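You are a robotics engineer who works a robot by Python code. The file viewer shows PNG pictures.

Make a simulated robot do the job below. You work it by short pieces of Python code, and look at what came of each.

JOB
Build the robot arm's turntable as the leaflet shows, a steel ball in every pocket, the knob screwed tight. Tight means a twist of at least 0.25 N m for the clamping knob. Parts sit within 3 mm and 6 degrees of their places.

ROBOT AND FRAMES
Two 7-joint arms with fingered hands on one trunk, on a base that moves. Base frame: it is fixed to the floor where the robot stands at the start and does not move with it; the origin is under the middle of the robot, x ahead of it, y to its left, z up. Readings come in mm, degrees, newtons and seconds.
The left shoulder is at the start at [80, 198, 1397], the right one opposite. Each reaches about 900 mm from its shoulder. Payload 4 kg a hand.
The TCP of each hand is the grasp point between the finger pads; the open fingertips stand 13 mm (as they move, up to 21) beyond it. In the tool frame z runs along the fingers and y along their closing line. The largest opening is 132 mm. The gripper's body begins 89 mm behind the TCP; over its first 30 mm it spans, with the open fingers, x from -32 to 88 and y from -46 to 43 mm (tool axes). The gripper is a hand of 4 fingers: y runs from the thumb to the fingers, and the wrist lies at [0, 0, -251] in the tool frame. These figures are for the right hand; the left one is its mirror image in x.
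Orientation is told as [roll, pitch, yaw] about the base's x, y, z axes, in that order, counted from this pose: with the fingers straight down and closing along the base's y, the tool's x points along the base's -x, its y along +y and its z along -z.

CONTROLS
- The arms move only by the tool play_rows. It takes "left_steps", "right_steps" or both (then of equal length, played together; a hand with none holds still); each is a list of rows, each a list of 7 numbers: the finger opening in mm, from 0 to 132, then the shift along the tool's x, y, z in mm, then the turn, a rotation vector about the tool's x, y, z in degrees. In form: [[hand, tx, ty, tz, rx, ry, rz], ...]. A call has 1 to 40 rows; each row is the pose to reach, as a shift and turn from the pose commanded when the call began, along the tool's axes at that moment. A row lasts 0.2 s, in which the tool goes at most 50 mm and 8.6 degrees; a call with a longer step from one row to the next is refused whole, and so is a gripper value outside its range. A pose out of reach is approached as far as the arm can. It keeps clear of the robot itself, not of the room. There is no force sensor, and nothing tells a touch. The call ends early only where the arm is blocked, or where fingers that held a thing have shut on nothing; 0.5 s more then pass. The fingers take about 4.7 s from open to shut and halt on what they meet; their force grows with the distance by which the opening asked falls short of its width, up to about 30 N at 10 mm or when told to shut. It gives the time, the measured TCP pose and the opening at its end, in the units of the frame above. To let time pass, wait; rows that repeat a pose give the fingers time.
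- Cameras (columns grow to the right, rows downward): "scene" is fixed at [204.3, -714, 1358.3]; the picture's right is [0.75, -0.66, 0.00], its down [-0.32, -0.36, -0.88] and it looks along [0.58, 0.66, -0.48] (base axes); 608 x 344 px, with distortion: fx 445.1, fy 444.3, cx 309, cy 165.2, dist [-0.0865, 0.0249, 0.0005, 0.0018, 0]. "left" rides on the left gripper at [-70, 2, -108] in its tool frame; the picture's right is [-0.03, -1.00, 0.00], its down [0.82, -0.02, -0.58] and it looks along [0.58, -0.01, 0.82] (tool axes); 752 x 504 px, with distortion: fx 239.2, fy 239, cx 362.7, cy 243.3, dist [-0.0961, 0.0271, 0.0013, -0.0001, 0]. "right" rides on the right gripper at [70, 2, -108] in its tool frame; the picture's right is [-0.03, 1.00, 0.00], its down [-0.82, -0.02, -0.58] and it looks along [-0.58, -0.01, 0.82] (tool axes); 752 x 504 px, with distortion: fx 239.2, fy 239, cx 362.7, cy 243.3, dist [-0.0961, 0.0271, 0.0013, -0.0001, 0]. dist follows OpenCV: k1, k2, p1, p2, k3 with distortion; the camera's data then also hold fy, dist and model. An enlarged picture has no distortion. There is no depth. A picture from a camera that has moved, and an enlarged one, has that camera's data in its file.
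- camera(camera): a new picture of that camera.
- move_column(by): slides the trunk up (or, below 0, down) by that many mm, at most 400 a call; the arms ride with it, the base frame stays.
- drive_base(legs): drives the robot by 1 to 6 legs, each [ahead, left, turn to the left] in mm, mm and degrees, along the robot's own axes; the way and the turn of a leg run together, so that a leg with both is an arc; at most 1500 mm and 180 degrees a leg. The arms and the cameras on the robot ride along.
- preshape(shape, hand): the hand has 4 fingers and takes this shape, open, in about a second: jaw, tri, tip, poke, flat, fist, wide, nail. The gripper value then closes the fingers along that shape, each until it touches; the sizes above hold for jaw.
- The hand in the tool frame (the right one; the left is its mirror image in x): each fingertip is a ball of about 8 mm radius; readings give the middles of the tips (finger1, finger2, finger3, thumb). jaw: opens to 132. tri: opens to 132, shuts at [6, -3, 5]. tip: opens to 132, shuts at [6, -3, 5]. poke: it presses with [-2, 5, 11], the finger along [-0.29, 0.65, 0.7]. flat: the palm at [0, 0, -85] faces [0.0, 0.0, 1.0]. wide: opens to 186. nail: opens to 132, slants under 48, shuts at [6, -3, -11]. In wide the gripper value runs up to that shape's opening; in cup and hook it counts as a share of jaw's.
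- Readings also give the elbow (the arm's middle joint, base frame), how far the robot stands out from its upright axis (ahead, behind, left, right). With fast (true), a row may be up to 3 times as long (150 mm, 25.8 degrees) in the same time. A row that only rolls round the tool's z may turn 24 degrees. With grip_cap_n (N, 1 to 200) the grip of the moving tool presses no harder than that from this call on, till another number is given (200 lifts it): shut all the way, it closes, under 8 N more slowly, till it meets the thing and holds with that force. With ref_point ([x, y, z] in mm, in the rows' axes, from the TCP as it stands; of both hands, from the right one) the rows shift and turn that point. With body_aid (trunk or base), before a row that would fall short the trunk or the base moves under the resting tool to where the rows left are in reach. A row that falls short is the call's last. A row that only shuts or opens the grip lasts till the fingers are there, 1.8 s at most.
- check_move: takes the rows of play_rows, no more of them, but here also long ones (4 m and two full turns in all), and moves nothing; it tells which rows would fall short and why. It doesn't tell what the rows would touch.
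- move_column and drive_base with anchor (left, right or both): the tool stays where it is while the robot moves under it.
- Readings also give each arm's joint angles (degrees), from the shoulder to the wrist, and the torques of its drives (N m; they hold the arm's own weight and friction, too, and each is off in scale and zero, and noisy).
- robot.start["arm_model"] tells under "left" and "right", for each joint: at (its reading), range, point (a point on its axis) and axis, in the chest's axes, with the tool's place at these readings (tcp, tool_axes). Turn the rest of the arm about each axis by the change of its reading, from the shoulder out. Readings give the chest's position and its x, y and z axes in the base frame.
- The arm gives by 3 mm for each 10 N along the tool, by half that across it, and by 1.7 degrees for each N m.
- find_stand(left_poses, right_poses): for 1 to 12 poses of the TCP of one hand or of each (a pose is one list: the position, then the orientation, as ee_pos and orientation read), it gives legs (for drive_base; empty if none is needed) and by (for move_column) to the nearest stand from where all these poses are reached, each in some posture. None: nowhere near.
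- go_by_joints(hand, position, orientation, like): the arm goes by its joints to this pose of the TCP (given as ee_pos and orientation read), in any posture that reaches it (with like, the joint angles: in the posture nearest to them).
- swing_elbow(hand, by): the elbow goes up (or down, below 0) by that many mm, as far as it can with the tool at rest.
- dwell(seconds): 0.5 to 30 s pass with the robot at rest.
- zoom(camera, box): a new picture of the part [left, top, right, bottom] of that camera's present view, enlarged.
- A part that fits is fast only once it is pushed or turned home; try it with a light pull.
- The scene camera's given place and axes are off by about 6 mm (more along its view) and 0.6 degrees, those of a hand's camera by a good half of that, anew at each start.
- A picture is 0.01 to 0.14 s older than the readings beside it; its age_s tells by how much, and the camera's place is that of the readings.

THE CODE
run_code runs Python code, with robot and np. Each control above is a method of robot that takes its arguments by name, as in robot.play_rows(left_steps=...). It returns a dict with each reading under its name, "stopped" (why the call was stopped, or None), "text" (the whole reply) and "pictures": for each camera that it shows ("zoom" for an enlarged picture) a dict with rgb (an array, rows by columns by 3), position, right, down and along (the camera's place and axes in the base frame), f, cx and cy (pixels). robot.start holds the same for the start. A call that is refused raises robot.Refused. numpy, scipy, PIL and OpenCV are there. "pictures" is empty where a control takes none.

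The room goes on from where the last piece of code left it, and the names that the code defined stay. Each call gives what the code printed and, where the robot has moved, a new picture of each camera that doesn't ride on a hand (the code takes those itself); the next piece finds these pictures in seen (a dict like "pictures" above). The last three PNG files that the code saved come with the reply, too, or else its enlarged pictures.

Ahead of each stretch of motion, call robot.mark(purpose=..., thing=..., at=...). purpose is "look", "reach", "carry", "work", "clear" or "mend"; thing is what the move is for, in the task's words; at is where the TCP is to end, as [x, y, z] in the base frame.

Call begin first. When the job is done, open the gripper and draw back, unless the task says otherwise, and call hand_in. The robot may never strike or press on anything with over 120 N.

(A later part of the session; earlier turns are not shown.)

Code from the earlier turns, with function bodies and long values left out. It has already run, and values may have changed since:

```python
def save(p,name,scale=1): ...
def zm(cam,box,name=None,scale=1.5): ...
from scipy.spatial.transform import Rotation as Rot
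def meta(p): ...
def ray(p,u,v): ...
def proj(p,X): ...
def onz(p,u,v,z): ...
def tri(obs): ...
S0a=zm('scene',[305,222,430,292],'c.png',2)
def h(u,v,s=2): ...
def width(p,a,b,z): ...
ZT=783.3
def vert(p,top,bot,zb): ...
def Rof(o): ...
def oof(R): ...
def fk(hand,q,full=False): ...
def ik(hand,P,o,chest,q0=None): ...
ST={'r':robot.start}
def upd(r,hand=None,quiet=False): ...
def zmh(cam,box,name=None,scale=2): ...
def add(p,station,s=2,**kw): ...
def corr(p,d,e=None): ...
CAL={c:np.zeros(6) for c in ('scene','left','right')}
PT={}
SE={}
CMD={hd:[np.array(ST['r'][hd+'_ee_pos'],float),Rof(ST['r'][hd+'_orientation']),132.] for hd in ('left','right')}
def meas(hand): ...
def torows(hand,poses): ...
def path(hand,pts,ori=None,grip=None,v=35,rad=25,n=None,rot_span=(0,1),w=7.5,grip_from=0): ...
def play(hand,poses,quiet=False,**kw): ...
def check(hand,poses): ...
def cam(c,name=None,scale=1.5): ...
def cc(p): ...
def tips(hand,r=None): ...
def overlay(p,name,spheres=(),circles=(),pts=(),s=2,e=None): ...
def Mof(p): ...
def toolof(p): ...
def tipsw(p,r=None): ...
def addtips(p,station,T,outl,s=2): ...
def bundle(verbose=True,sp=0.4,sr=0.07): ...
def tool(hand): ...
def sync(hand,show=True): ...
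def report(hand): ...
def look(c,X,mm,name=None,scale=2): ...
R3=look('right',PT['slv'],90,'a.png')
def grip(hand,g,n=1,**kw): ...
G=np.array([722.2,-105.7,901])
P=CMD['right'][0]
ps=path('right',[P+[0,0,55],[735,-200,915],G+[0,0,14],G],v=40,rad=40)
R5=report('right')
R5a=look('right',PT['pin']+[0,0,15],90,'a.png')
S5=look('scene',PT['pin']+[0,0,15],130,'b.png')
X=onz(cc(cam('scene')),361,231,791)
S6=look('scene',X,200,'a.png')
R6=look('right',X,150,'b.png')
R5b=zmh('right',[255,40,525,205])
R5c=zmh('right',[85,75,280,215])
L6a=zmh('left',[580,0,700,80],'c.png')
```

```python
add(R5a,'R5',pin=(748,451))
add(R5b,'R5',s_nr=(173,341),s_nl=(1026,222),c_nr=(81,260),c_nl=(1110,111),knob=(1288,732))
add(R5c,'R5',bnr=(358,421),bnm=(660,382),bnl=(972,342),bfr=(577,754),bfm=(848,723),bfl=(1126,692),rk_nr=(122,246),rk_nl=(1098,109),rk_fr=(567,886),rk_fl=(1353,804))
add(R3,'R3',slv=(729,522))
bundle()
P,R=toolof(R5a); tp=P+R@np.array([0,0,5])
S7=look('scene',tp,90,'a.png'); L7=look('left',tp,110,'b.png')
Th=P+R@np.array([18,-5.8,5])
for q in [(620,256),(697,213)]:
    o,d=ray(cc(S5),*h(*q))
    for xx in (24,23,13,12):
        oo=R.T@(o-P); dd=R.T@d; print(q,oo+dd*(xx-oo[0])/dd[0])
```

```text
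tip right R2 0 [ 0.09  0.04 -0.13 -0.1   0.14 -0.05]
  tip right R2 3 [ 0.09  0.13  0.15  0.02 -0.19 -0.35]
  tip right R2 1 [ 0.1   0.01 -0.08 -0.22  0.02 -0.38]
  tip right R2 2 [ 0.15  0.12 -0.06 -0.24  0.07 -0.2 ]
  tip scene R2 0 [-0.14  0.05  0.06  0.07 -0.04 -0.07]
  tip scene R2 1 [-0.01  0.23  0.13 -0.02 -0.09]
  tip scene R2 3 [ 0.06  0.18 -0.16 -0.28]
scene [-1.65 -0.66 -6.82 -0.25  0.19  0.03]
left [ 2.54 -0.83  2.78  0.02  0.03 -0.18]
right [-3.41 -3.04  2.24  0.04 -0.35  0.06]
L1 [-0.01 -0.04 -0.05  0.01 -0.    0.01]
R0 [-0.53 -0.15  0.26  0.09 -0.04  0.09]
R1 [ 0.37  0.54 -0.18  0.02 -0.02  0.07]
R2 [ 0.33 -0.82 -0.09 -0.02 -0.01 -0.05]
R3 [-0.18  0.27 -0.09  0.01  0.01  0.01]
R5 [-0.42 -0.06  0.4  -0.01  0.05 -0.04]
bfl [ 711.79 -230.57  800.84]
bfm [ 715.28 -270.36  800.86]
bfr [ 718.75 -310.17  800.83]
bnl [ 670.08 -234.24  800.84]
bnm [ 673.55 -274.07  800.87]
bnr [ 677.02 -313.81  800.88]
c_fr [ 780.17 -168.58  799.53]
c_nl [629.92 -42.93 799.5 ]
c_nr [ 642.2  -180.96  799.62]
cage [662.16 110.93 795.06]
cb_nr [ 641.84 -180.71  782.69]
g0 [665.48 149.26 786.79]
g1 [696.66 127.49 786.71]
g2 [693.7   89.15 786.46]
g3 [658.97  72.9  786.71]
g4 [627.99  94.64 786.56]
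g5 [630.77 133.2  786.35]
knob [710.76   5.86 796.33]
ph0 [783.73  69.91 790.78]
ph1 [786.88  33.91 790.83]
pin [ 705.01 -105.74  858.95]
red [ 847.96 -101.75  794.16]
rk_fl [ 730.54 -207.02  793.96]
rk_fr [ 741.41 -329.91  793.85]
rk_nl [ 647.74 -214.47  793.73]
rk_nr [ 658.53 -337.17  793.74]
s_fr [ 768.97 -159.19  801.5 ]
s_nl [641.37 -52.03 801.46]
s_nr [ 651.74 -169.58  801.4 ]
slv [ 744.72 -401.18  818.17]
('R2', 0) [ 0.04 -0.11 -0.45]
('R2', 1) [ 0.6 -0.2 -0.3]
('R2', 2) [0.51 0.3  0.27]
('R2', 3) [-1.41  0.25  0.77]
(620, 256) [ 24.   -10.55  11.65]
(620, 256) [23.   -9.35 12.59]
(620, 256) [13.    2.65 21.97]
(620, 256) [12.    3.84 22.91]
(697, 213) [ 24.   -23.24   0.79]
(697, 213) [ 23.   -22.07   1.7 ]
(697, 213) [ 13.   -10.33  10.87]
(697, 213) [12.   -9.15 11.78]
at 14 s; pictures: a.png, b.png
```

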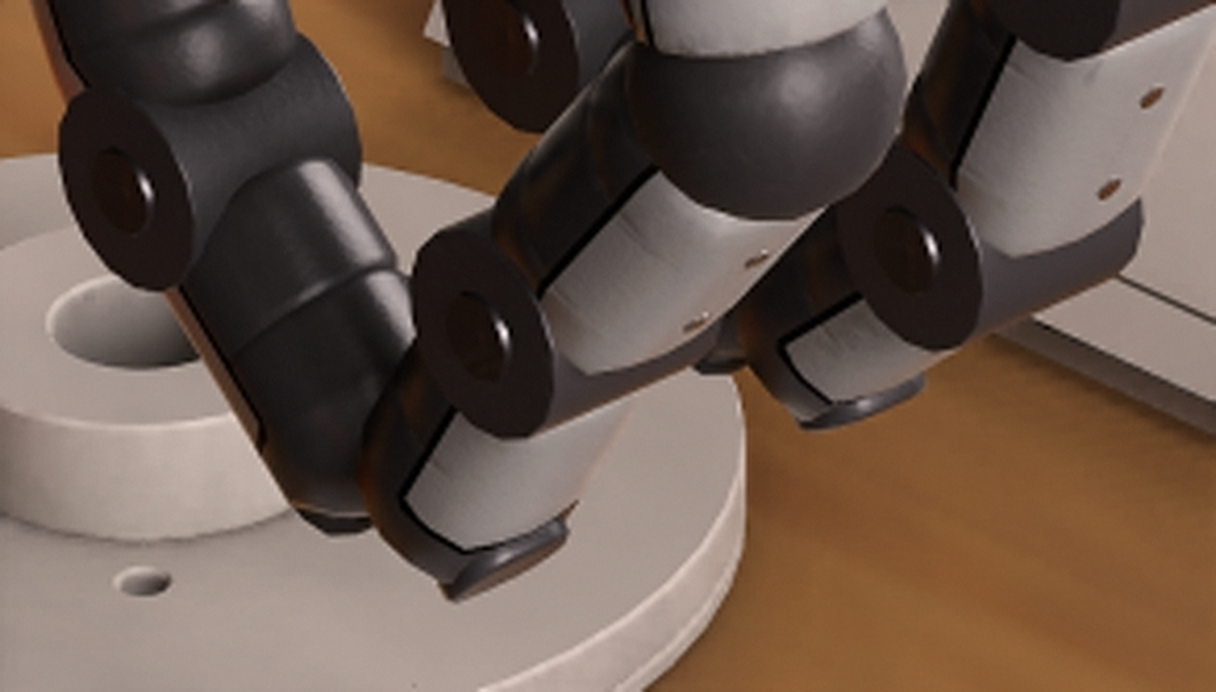

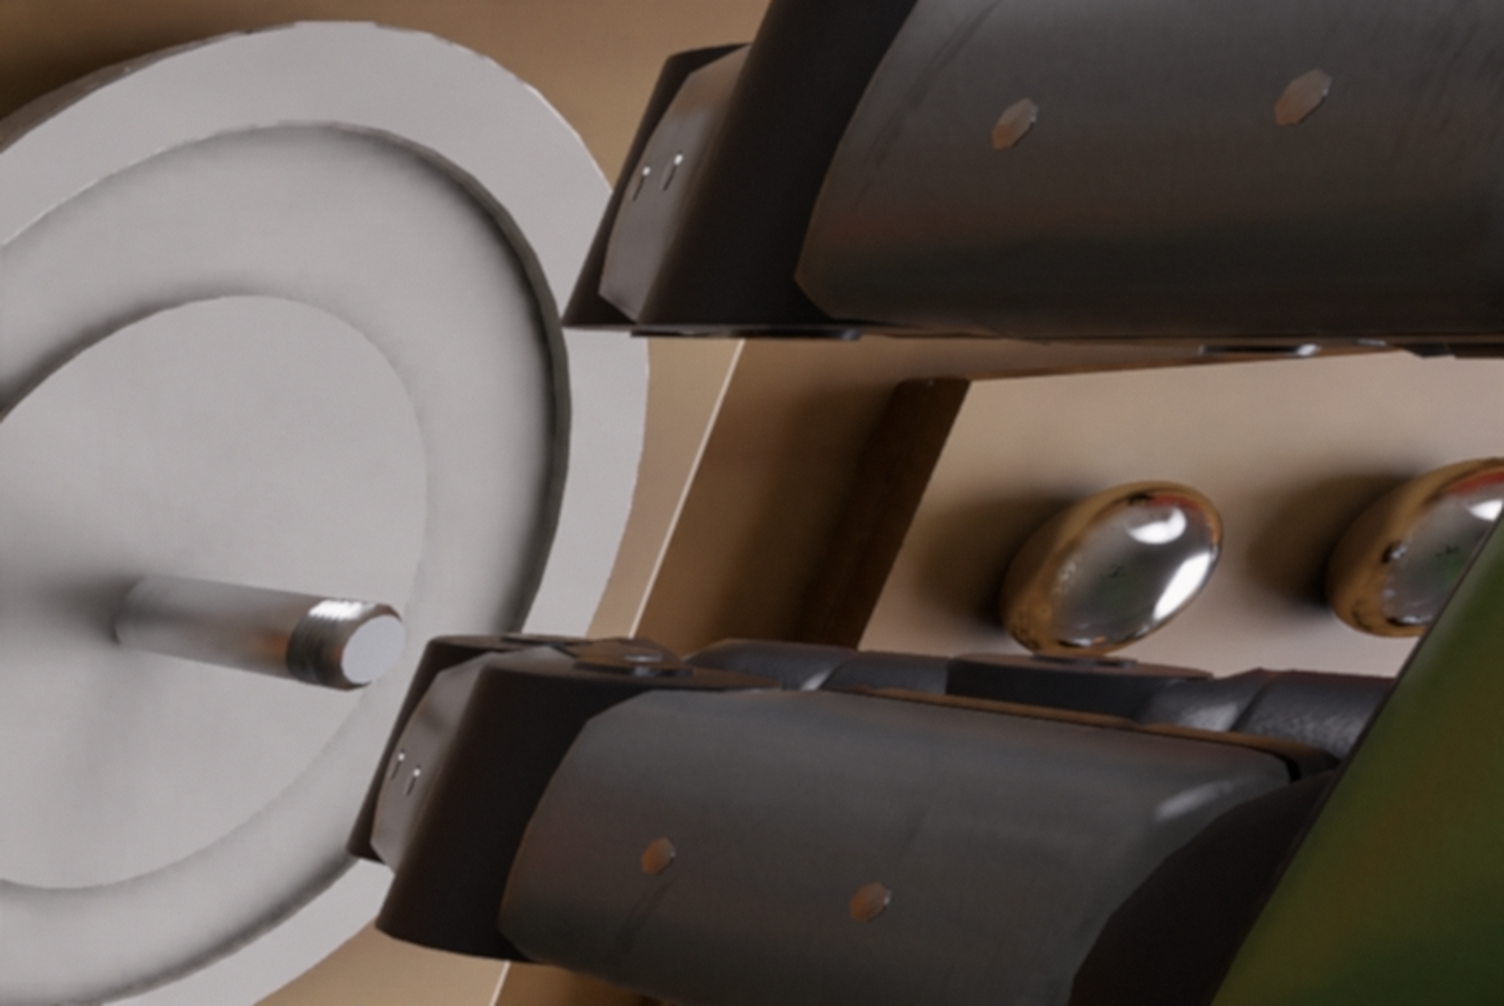

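```python
ZT=782.7
A=onz(cc(S6),*h(566,389),ZT+7.65); B=onz(cc(S6),*h(644,272),ZT+7.65)
print(A,B,onz(corr(R6,CAL['right'],SE['R5']),*h(733,416),ZT+7.65),onz(cc(L6a),*h(735,146),ZT+7.65))
s=(B-A)/np.linalg.norm(B-A); yaw=np.degrees(np.arctan2(s[1],s[0]))+90; print(yaw)
Rg=Rof([0,0,yaw]); G=(A+B)/2+[0,0,36]-Rg@np.array([18,0,5]); print(G)
robot.mark(purpose='mend',thing='sleeve',at=list(G-[0,0,35]))
ps=path('right',[G+[0,0,45],G],ori=Rg,grip=44,n=18,rot_span=(0,1))
# even out the turn so that no row exceeds its limit
P0,Rc,_=CMD['right']; rv=Rot.from_matrix(Rc.T@Rg).as_rotvec()
wts=np.r_[0.35,0.75,np.ones(12),0.75,0.35,0,0]; cu=np.cumsum(wts)/wts.sum()
ps=[(P,Rc@Rot.from_rotvec(rv*u).as_matrix(),g) for (P,_,g),u in zip(ps,cu)]
check('right',ps); play('right',ps,grip_cap_n=10); report('right')
R8=look('right',(A+B)/2+[0,0,15],130,'a.png'); S8=look('scene',(A+B)/2+[0,0,20],170,'b.png')
```

```text
[ 762.72 -235.51  790.35] [ 796.01 -222.48  790.35] [ 763.31 -235.21  790.35] [ 796.74 -221.58  790.35]
111.36496437679017
[ 772.81 -212.23  831.35]
every row is in reach
right fingertips at the last pose, as now bent (base frame): [[774.0, -231.0, 824.0], [761.0, -198.0, 823.0], [772.0, -193.0, 823.0], [786.0, -227.0, 824.0]]
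stopped None clock 17.6
right [774.0, -212.2, 829.4] [0.1, 0.2, 111.7] grip 43.9 tip 
 tips [[17.6, 29.5, 4.8], [-17.6, 30.9, 6.0], [-18.1, -30.3, 5.6], [18.4, -29.6, 5.3]] 
 q [1.6, -3.7, 38.5, 56.1, 143.8, 110.9, -59.3] 
 tau [0.31, 11.95, 10.72, 6.43, -0.03, -0.09, -0.01]
 cmd [ 772.81 -212.23  831.35] [  0.     0.   111.36] err [ 1.19  0.03 -1.95]
right tool [ 772.01 -211.93  830.05] [  0.09   0.12 111.52] vs cmd [-0.8   0.31 -1.3 ] [-0.15  0.04  0.16]
at 18 s; pictures: scene, a.png, b.png
```

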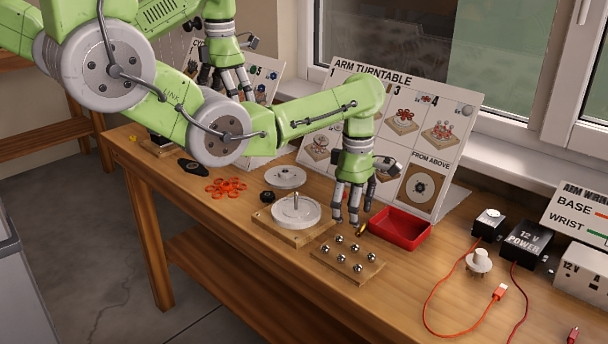

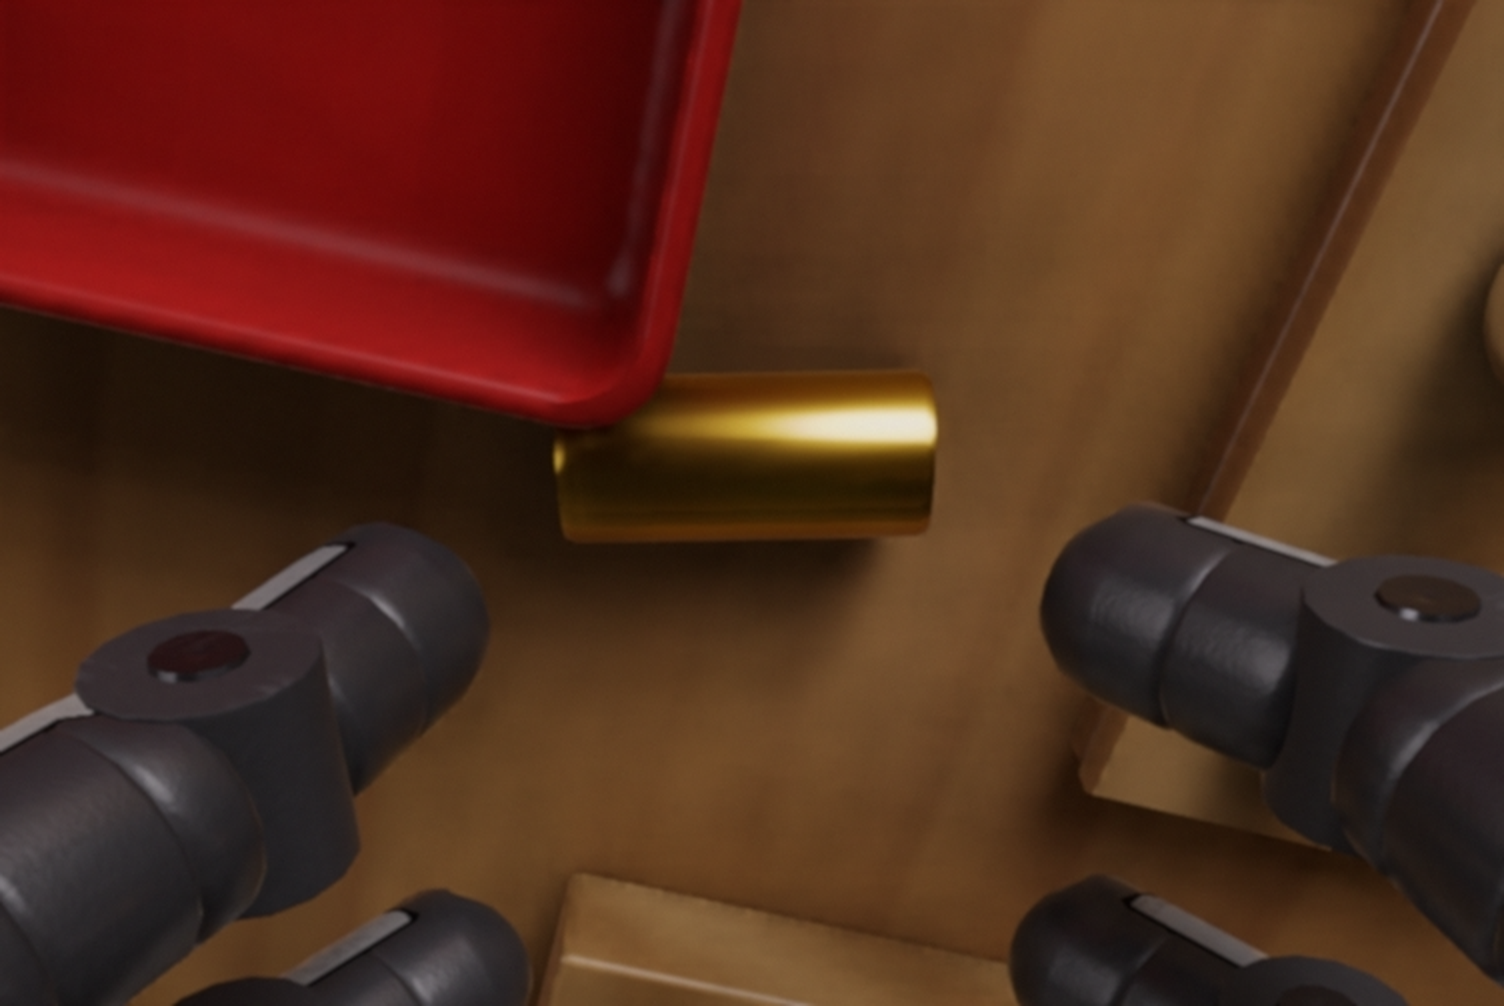

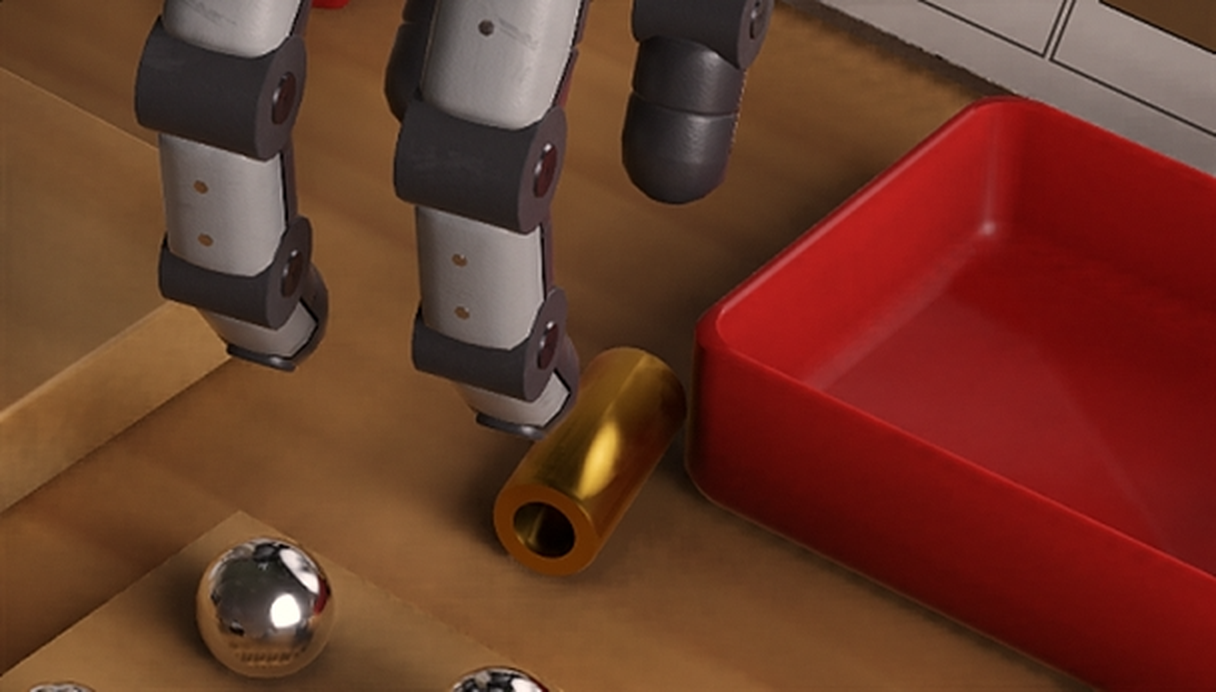

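```python
R8b=look('right',PT['bfm']+[-15,0,0],230,'a.png')
def tipsn(p,g):
    P,R=toolof(p); w=g/2+8; sx=1 if p['cam']=='right' else -1
    return np.array([P+R@np.array(t) for t in ([18*sx,w,5],[-18*sx,w,5],[-18*sx,-w,5],[18*sx,-w,5])])
T8=tipsn(R8,44); print(T8)
overlay(R8,'b.png',spheres=[(t,8) for t in T8]+[(A,7.65),(B,7.65)],pts=[PT['rk_fl'],PT['c_fr'],A,B])
overlay(S8,'c.png',spheres=[(t,8) for t in T8],pts=[PT['rk_fl'],PT['c_fr'],A,B])
```

```text
[[ 750.7  -239.69  825.13]
 [ 737.5  -206.2   825.05]
 [ 793.31 -184.19  824.96]
 [ 806.52 -217.68  825.04]]
at 18 s; pictures: a.png, b.png, c.png
```

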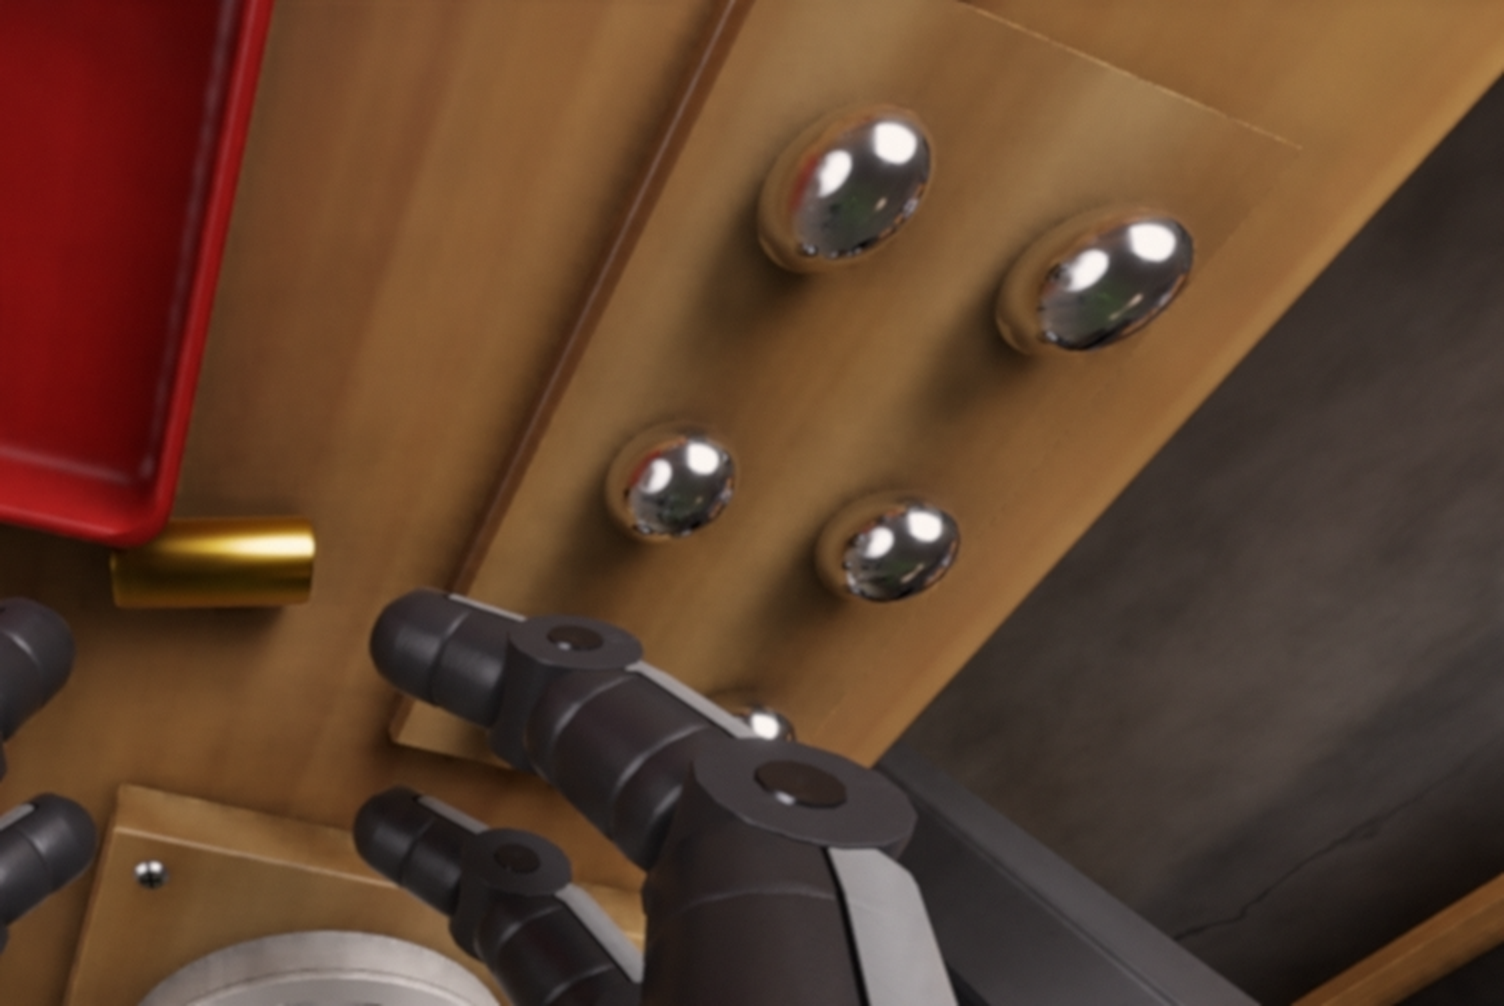

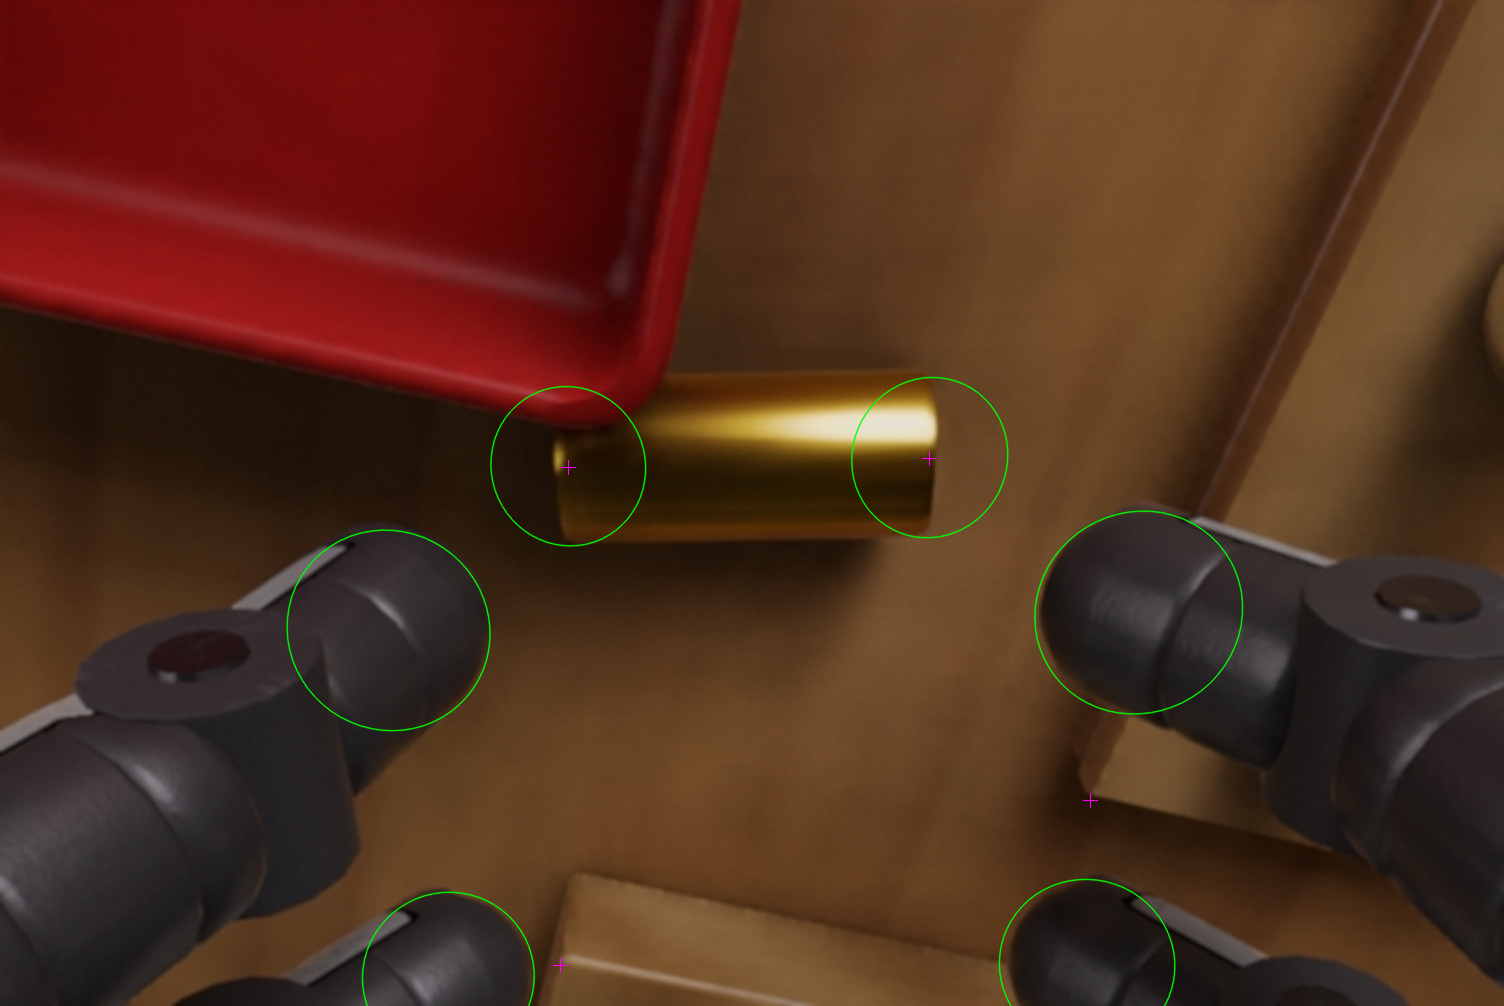

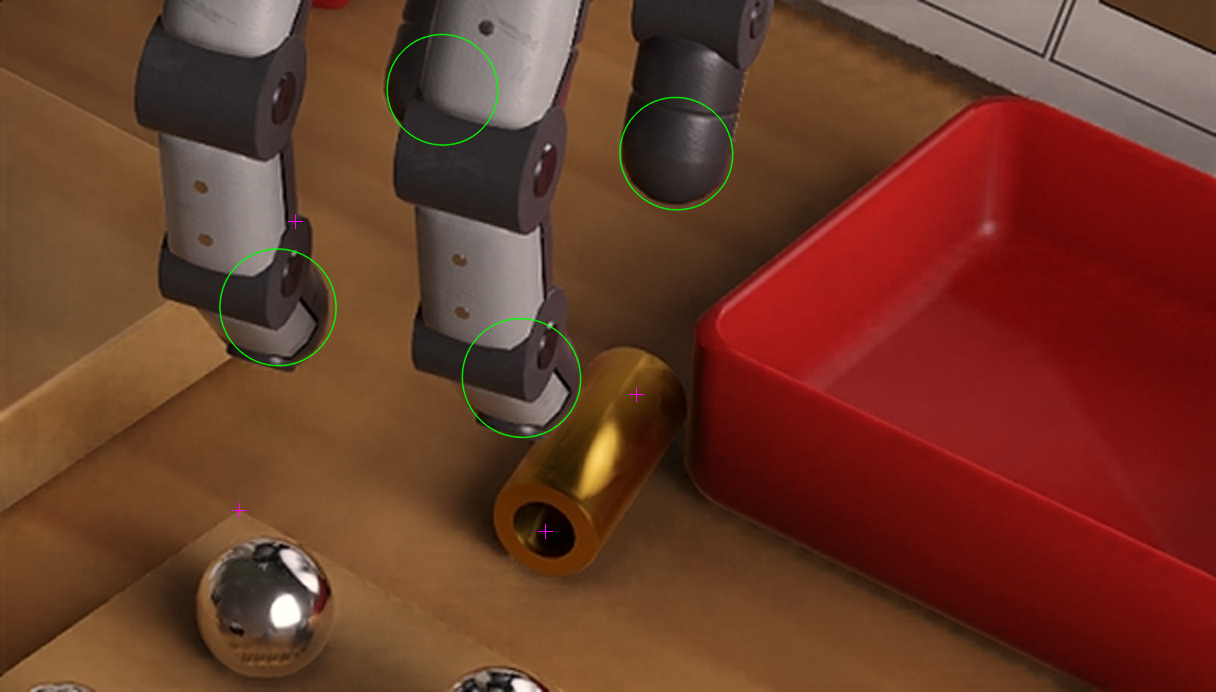

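```python
add(R8b,'R8',bfr=(846,188),bnr=(1095,281),bfm=(673,482),bnm=(887,547),rk_nr=(1302,148),s_fr=(149,877))
add(R8,'R8',rk_fl=(1093,794),c_fr=(563,957))
bundle(verbose=False); print(CAL,SE['R8'],PT['cb_nr'],PT['pin'])
ZT=PT['cb_nr'][2]
q=corr(R8,CAL['right'],SE['R8'])
A=(onz(cc(S8),*h(543,528),ZT+7.9)+onz(q,*h(930,454),ZT+7.9))/2; B=onz(q,*h(563,461),ZT+7.9); print(A,B,np.linalg.norm(B-A))
s=(B-A)/np.linalg.norm(B-A); up=np.array([0,0,1.])
Rg=Rof([0,0,110]); off=Rg@np.array([18,30.3,5])
bias=np.array([0.3,-0.2,1.0])   # the hand sits this much short of its command
O0=A+36*s-7.9*up
def arc(psi,push,rad): return O0+push*s+rad*(-np.cos(np.radians(psi))*s+np.sin(np.radians(psi))*up)
def tc(C): return C-off+bias
robot.mark(purpose='mend',thing='sleeve',at=list(tc(arc(90,2,43))))
ps=path('right',[tc(A-10*s+12*up),tc(A-9*s+0.9*up)],ori=Rg,n=5,rad=6)
ps+=[(tc(arc(*a)),Rg,44) for a in [(11.6,0,43.3),(12,1.2,43.3),(16,1.8,43.3),(22,2.2,43.3),(30,2.4,43.2),(38,2.4,43.1),(46,2.4,42.9),(54,2.4,42.7),(60,2.4,42.6)]]
play('right',ps); report('right')
R9=look('right',B+[0,0,20],110,'a.png'); S9=look('scene',B+[0,0,20],150,'b.png'); print(tipsn(R9,44.6)[0],arc(60,2.4,42.6))
```

```text
{'scene': array([-1.54, -0.62, -7.2 , -0.26,  0.19,  0.04]), 'left': array([ 2.67, -0.97,  2.8 ,  0.02,  0.03, -0.17]), 'right': array([-3.63, -2.94,  2.24,  0.05, -0.34,  0.05])} [0.06 0.2  0.53 0.02 0.01 0.03] [ 641.88 -180.96  782.48] [ 705.09 -105.97  858.75]
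[ 762.83 -235.4   790.38] [ 796.82 -222.29  790.38] 36.42742863873586
stopped None clock 20.7
right [802.2, -201.3, 824.0] [0.0, -0.2, 110.2] grip 43.9 tip 
 tips [[17.6, 29.5, 4.8], [-17.5, 30.1, 6.0], [-18.1, -30.3, 5.6], [18.4, -29.6, 5.3]] 
 q [0.6, 4.3, 33.9, 50.5, 145.8, 107.6, -55.2] 
 tau [0.4, 13.26, 10.45, 6.06, -0.07, 0.06, -0.05]
 cmd [ 801.4  -202.17  825.38] [  0.   0. 110.] err [ 0.8   0.87 -1.38]
right tool [ 800.9 -202.5  825. ] [  0.05  -0.33 110.04] vs cmd [-0.5  -0.33 -0.37] [0.3  0.16 0.04]
[ 778.59 -229.76  819.92] [ 778.78 -229.25  819.38]
at 21 s; pictures: scene, a.png, b.png
```

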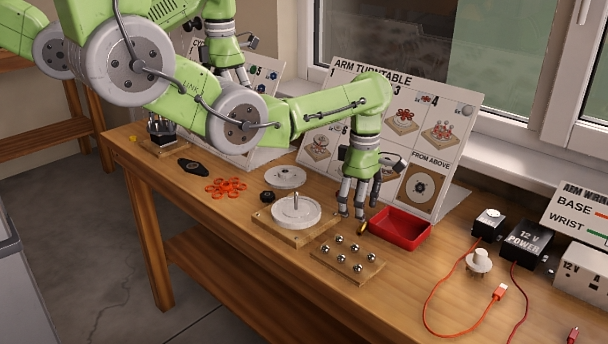

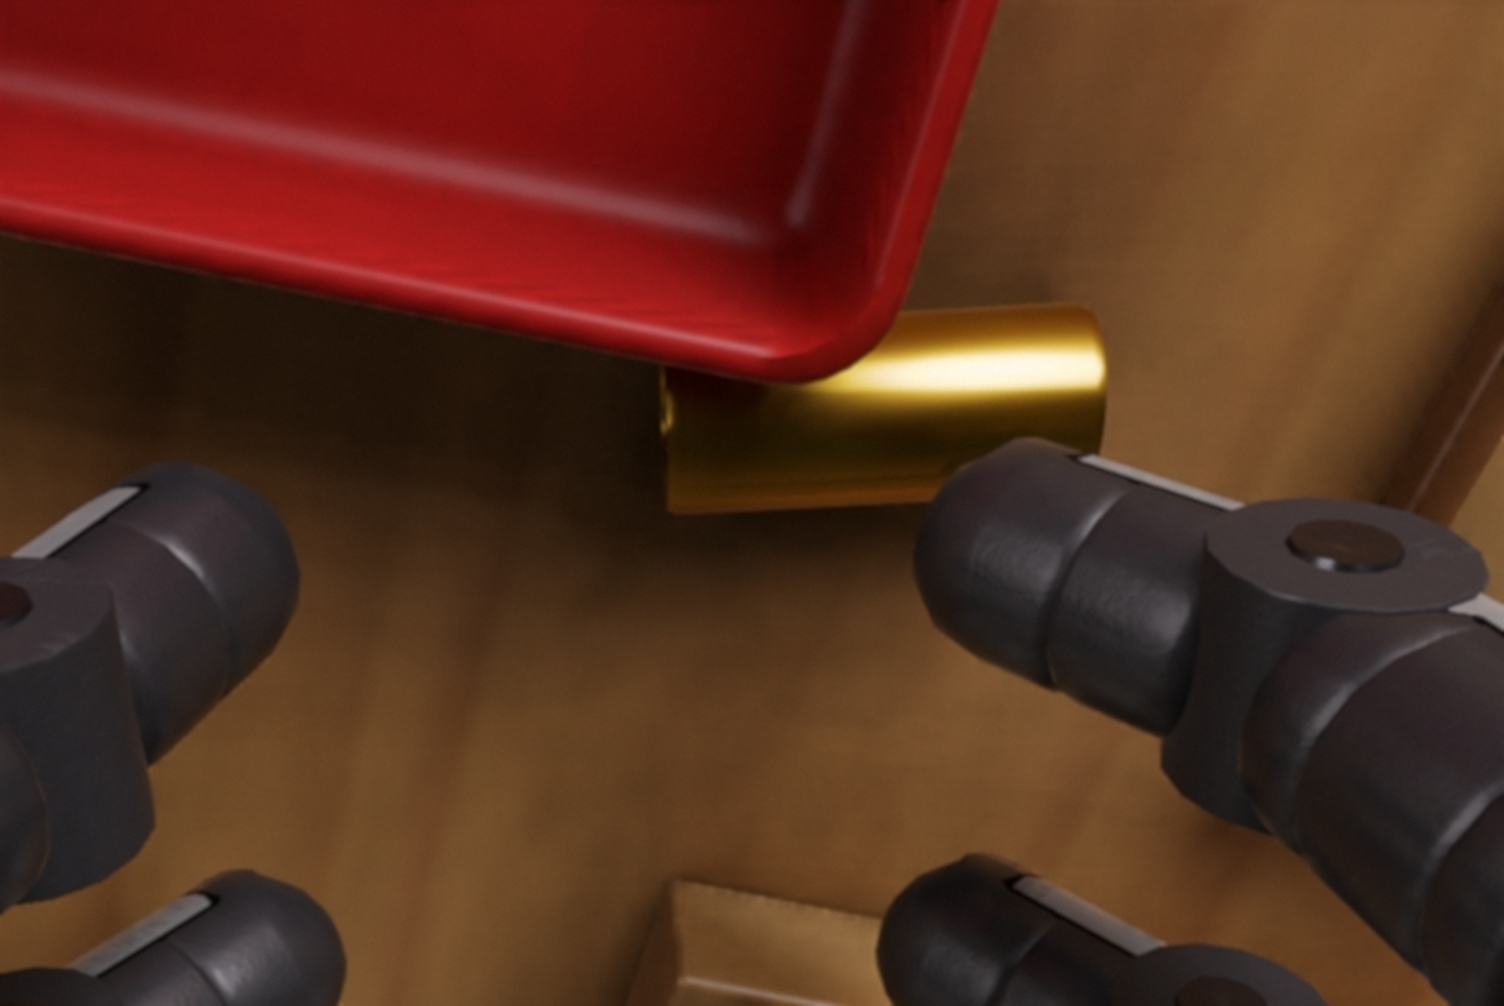

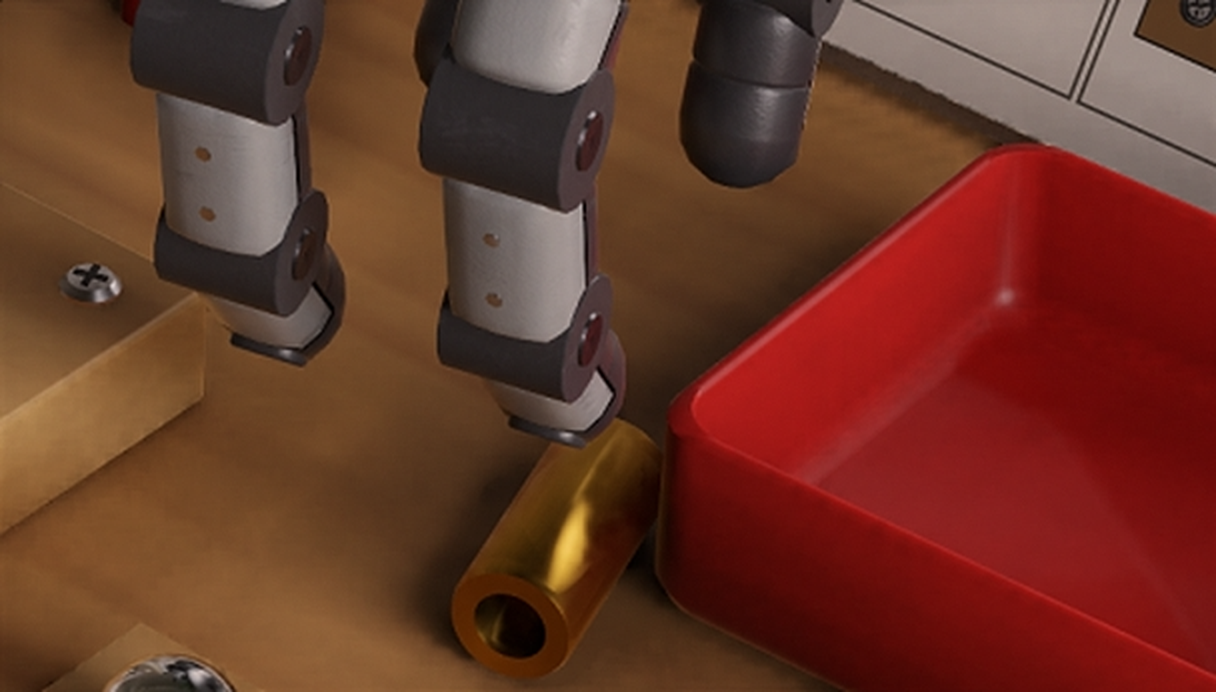

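```python
A2=onz(cc(S9),*h(510,625),ZT+7.9); print(A2,A2-A,(A2-A)@s)
A2r=onz(cc(R9),*h(1092,398),ZT+7.9); B2r=onz(cc(R9),*h(667,421),ZT+7.9); print(A2r,B2r,(A2r-A)@s,(B2r-B)@s)
for q in [(0,237),(400,318),(790,383),(890,325)]: print('tray rim',onz(cc(R9),*h(*q),ZT+26))
```

```text
[ 767.01 -234.68  790.38] [4.18 0.73 0.  ] 4.158330648916893
[ 767.38 -234.56  790.38] [ 801.25 -221.06  790.38] 4.5456864090199645 4.577807656050112
tray rim [ 854.11 -225.07  808.48]
tray rim [ 825.76 -228.5   808.48]
tray rim [ 796.99 -233.02  808.48]
tray rim [ 791.8  -239.32  808.48]
at 21 s; pictures: none, as the robot has not moved
```

```python
A=(A2+A2r)/2; B=B2r; s=(B2r-A2r)/np.linalg.norm(B2r-A2r); O0=A+36*s-7.9*up
bias=np.array([0.3,0.1,0.5])
robot.mark(purpose='mend',thing='sleeve',at=list(tc(arc(90,4,43))))
ps=path('right',[tc(A-12*s+14*up),tc(A-9.5*s+0.4*up)],n=6,rad=10)
ps+=[(tc(A-7.5*s+0.4*up),Rg,44),(tc(A-5.8*s+0.4*up),Rg,44),(tc(arc(12.5,1.6,43.3)),Rg,44),(tc(arc(15.5,2.2,43.3)),Rg,44),(tc(arc(19,2.8,43.3)),Rg,44)]
play('right',ps); report('right')
R9=look('right',A+[5,0,10],110,'a.png'); S9=look('scene',A+[5,0,10],150,'b.png'); print(tipsn(R9,44.6)[0],arc(19,2.8,43.3))
```

```text
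stopped None clock 23.4
right [787.3, -208.0, 800.3] [0.0, -0.2, 110.2] grip 43.9 tip 
 tips [[17.6, 29.5, 4.8], [-18.1, 31.7, 5.6], [-18.1, -30.3, 5.6], [18.4, -29.6, 5.3]] 
 q [1.3, 3.1, 31.6, 50.9, 147.9, 103.4, -53.9] 
 tau [0.57, 12.8, 10.46, 6.19, -0.04, -0.05, -0.05]
 cmd [ 787.82 -208.03  802.08] [  0.   0. 110.] err [-0.52  0.03 -1.78]
right tool [ 787.46 -206.67  800.93] [ -0.05  -0.26 110.09] vs cmd [-0.36  1.37 -1.15] [0.27 0.04 0.09]
[ 765.18 -233.96  795.81] [ 765.2  -235.41  796.58]
at 23 s; pictures: scene, a.png, b.png
```

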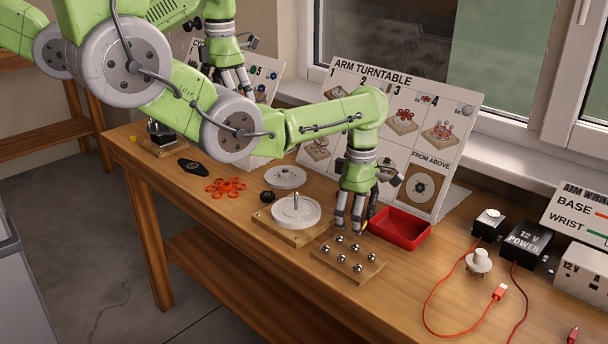

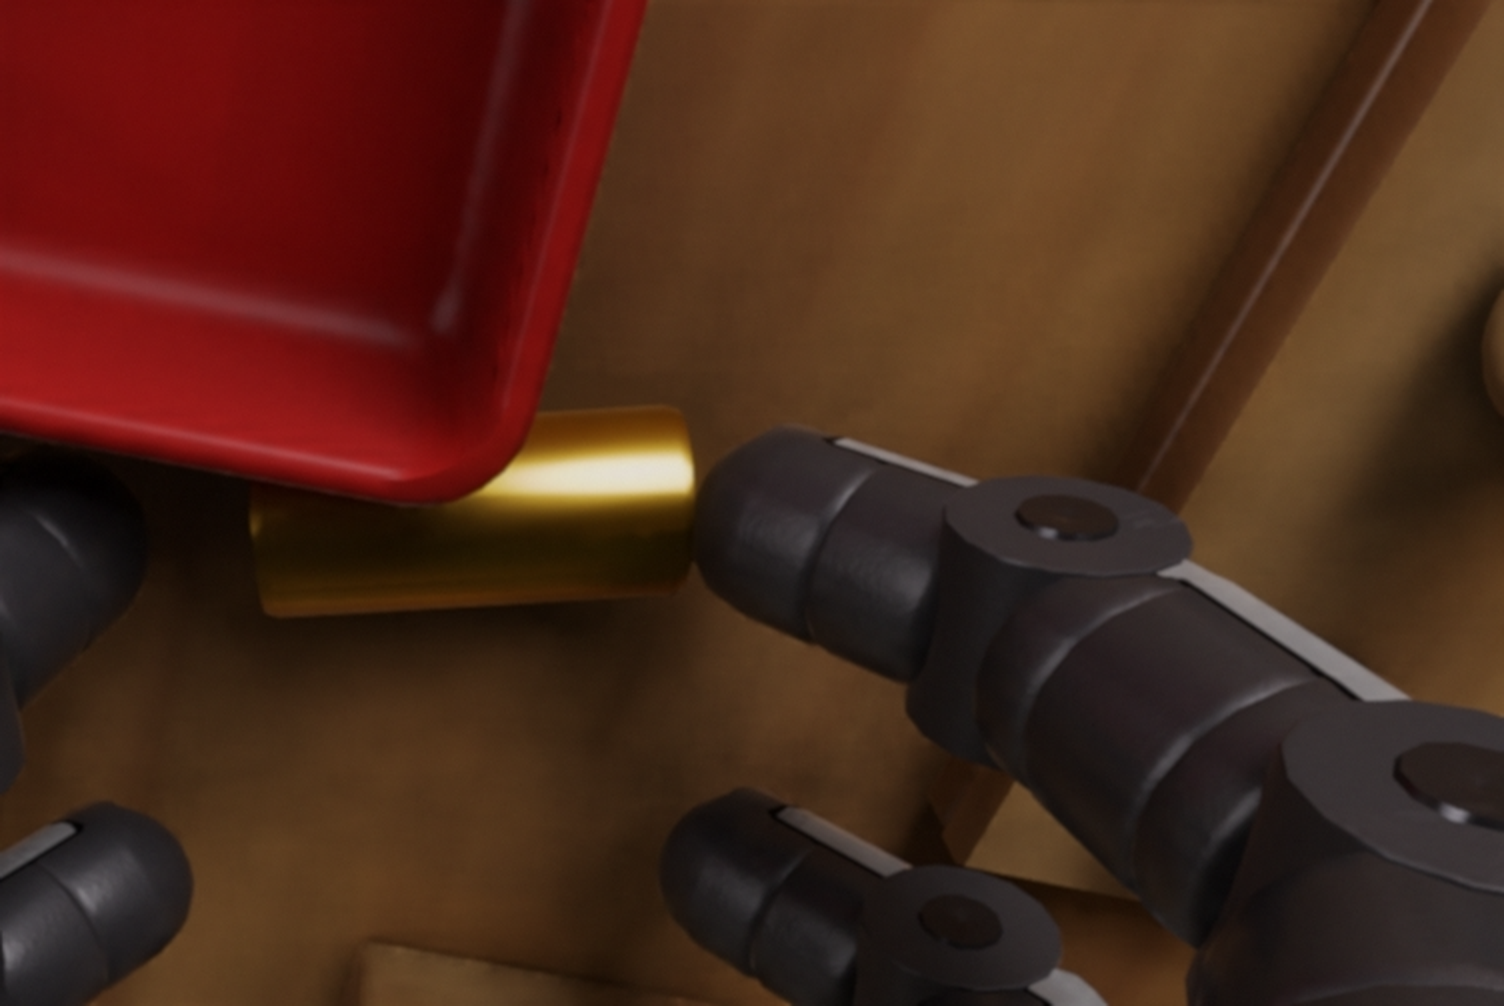

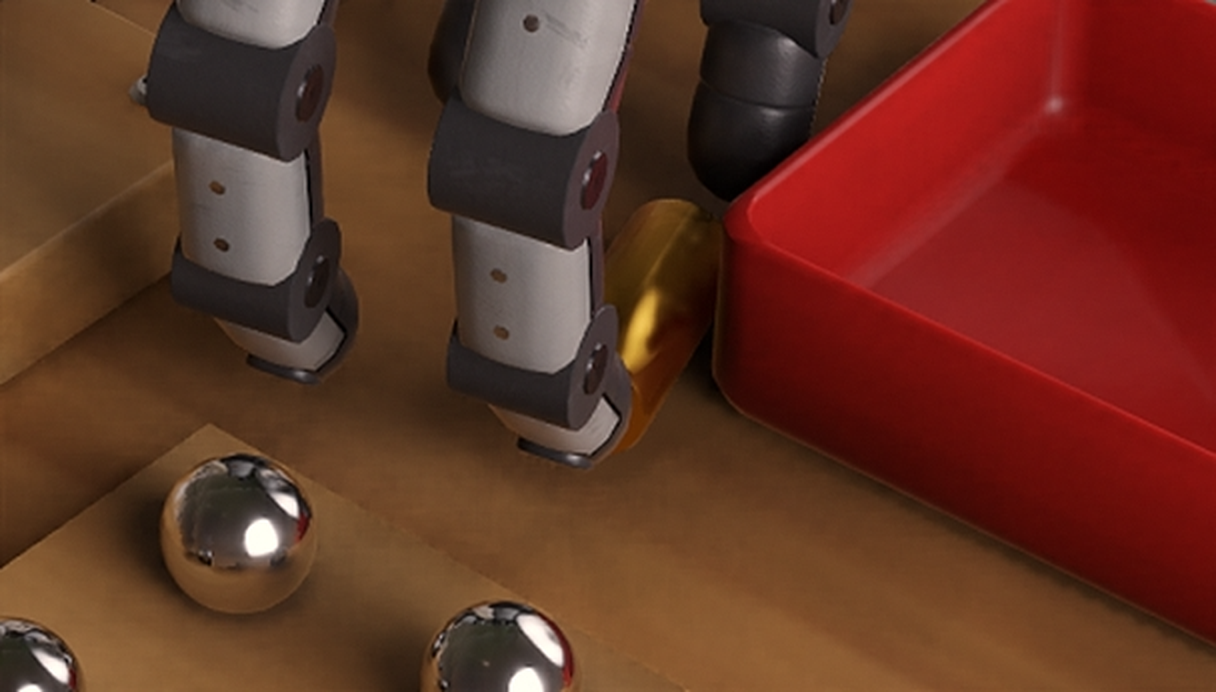

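```python
def Rlean(yaw,ax,ay):
    # turn about the tool's x by ax, then about its y by ay
    return Rof([0,0,yaw])@Rot.from_rotvec([np.radians(ax),0,0]).as_matrix()@Rot.from_rotvec([0,np.radians(ay),0]).as_matrix()
chest=np.array(ST['r']['chest position']); qn=np.array(ST['r']['right_joint angles']); print(chest)
for ax,ay in [(-15,0),(-15,-20),(-20,-15),(-20,-20),(-25,-15),(-30,-10)]:
    Rt=Rlean(95,ax,ay); Pt=np.array([790,-160,805])-Rt@np.array([18,0,5])
    print(ax,ay,'z',Rt[:,2],'f2',Pt+Rt@np.array([-18,30,5]),'f1',Pt+Rt@np.array([18,30,5]))
    for dz in (0,-100): q,e=ik('right',Pt,oof(Rt),chest+[0,0,dz],qn); print('   ',dz,q.round(0),round(e,1))
    check('right',[(CMD['right'][0]+[0,0,25],Rg,44),(Pt,Rt,44)])
```

```text
[ 275.    -0.1 1396.7]
-15 0 z [-0.26 -0.02 -0.97] f2 [ 757.99 -126.66  812.76] f1 [ 761.13 -162.53  812.76]
    0 [ -7.  24.  22.  32. 143. 113. -35.] 0.0
    -100 [ -7.  12.  47.  33. 129. 137. -49.] 0.0
every row is in reach
right fingertips at the last pose, as now bent (base frame): [[762.0, -163.0, 811.0], [757.0, -127.0, 810.0], [816.0, -122.0, 794.0], [819.0, -158.0, 795.0]]
-15 -20 z [-0.27  0.32 -0.91] f2 [ 761.36 -128.55  824.66] f1 [ 761.13 -162.53  812.76]
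    0 [  3.  27.  18.  31. 160. 114. -45.] 0.0
    -100 [  3.  14.  42.  36. 145. 139. -55.] 0.0
every row is in reach
right fingertips at the last pose, as now bent (base frame): [[762.0, -163.0, 811.0], [761.0, -128.0, 822.0], [819.0, -123.0, 806.0], [819.0, -158.0, 795.0]]
-20 -15 z [-0.35  0.23 -0.91] f2 [ 762.06 -127.54  824.02] f1 [ 761.92 -162.46  815.26]
    0 [  0.  38.   9.  24. 156. 113. -42.] 0.0
    -100 [  0.  21.  40.  28. 140. 140. -55.] 0.0
every row is in reach
right fingertips at the last pose, as now bent (base frame): [[763.0, -163.0, 813.0], [761.0, -128.0, 821.0], [818.0, -122.0, 801.0], [819.0, -158.0, 793.0]]
-20 -20 z [-0.35  0.31 -0.88] f2 [ 763.16 -128.39  826.83] f1 [ 761.92 -162.46  815.26]
    0 [  3.  40.   6.  23. 161. 112. -44.] 0.0
    -100 [  3.  21.  38.  29. 144. 141. -56.] 0.0
every row is in reach
right fingertips at the last pose, as now bent (base frame): [[763.0, -163.0, 813.0], [762.0, -128.0, 824.0], [820.0, -123.0, 803.0], [819.0, -158.0, 793.0]]
-25 -15 z [-0.43  0.22 -0.88] f2 [ 763.81 -127.39  826.12] f1 [ 762.91 -162.37  817.68]
    0 [  0.  56. -12.  19. 159. 106. -39.] 5.4
    -100 [  0.  29.  33.  21. 139. 141. -55.] 0.0
right hand would fall short: row 2 (row 2: the arm is stretched; short by 6.0 mm and 3.0 degrees; the last pose is in reach with the trunk moved by -150.0 mm; with body_aid the robot looks for a place from which the rows are in reach)
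right fingertips at the last pose, as now bent (base frame): [[763.0, -163.0, 816.0], [763.0, -127.0, 824.0], [818.0, -123.0, 798.0], [818.0, -158.0, 790.0]]
-30 -10 z [-0.51  0.13 -0.85] f2 [ 764.14 -126.67  825.41] f1 [ 764.12 -162.26  820.  ]
    0 [ -2.  57. -12.  19. 154. 108. -37.] 16.9
    -100 [ -2.  41.  22.  16. 136. 139. -53.] 0.0
right hand would fall short: row 2 (row 2: the arm is stretched; short by 15.0 mm and 8.0 degrees; the last pose is in reach with the trunk moved by -200.0 mm; with body_aid the robot looks for a place from which the rows are in reach)
right fingertips at the last pose, as now bent (base frame): [[765.0, -162.0, 818.0], [763.0, -127.0, 823.0], [816.0, -122.0, 793.0], [816.0, -158.0, 788.0]]
at 23 s; pictures: scene
```

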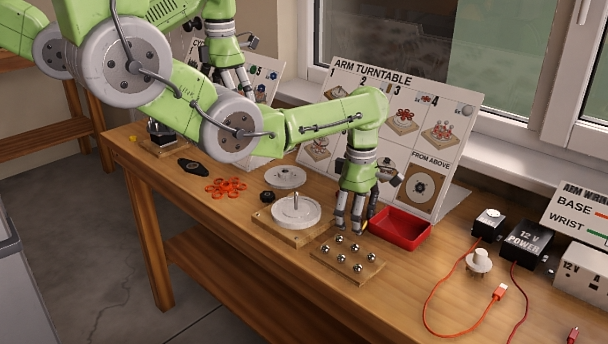

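```python
A=onz(cc(R9),*h(683,499),ZT+7.9); B=onz(cc(R9),*h(262,523),ZT+7.9); print(A,B,np.degrees(np.arctan2(*(B-A)[1::-1])))
print('scene far end',onz(cc(S9),*h(672,252),ZT+7.9))
sync('right')
yaw=90+np.degrees(np.arctan2(*(B-A)[1::-1])); Rg=Rof([0,0,yaw]); G=(A+B)/2+[0,0,0.5]-Rg@np.array([18,0,5])
robot.mark(purpose='mend',thing='sleeve',at=list(G))
P=CMD['right'][0]
play('right',[(P+(G-P)*[0.6,0.6,0.3],Rg,44),(G,Rg,44),(G,Rg,28)],grip_cap_n=3); report('right')
R10=look('right',(A+B)/2,110,'a.png'); S10=look('scene',(A+B)/2+[0,0,8],150,'b.png')
```

```text
[ 772.59 -231.83  790.38] [ 805.89 -218.26  790.38] 22.16883256254423
scene far end [ 803.46 -218.71  790.38]
right tool [ 787.46 -206.67  800.93] [ -0.05  -0.26 110.09] vs cmd [-0.36  1.37 -1.15] [0.27 0.04 0.09]
stopped None clock 24.7
right [783.5, -209.0, 794.7] [0.5, 0.0, 112.2] grip 34.0 tip 
 tips [[17.6, 24.2, 5.3], [-18.6, 21.9, 4.9], [-18.5, -22.0, 4.8], [18.0, -23.7, 4.9]] 
 q [1.2, 2.3, 31.6, 51.1, 147.5, 103.0, -55.7] 
 tau [0.57, 12.89, 10.4, 6.12, -0.07, -0.09, -0.04]
 cmd [ 782.45 -208.38  795.88] [  0.     0.   112.17] err [ 1.05 -0.62 -1.18]
right tool [ 782.74 -209.39  795.91] [  0.37   0.23 112.18] vs cmd [ 0.29 -1.01  0.03] [-0.35  0.26  0.01]
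at 25 s; pictures: scene, a.png, b.png
```

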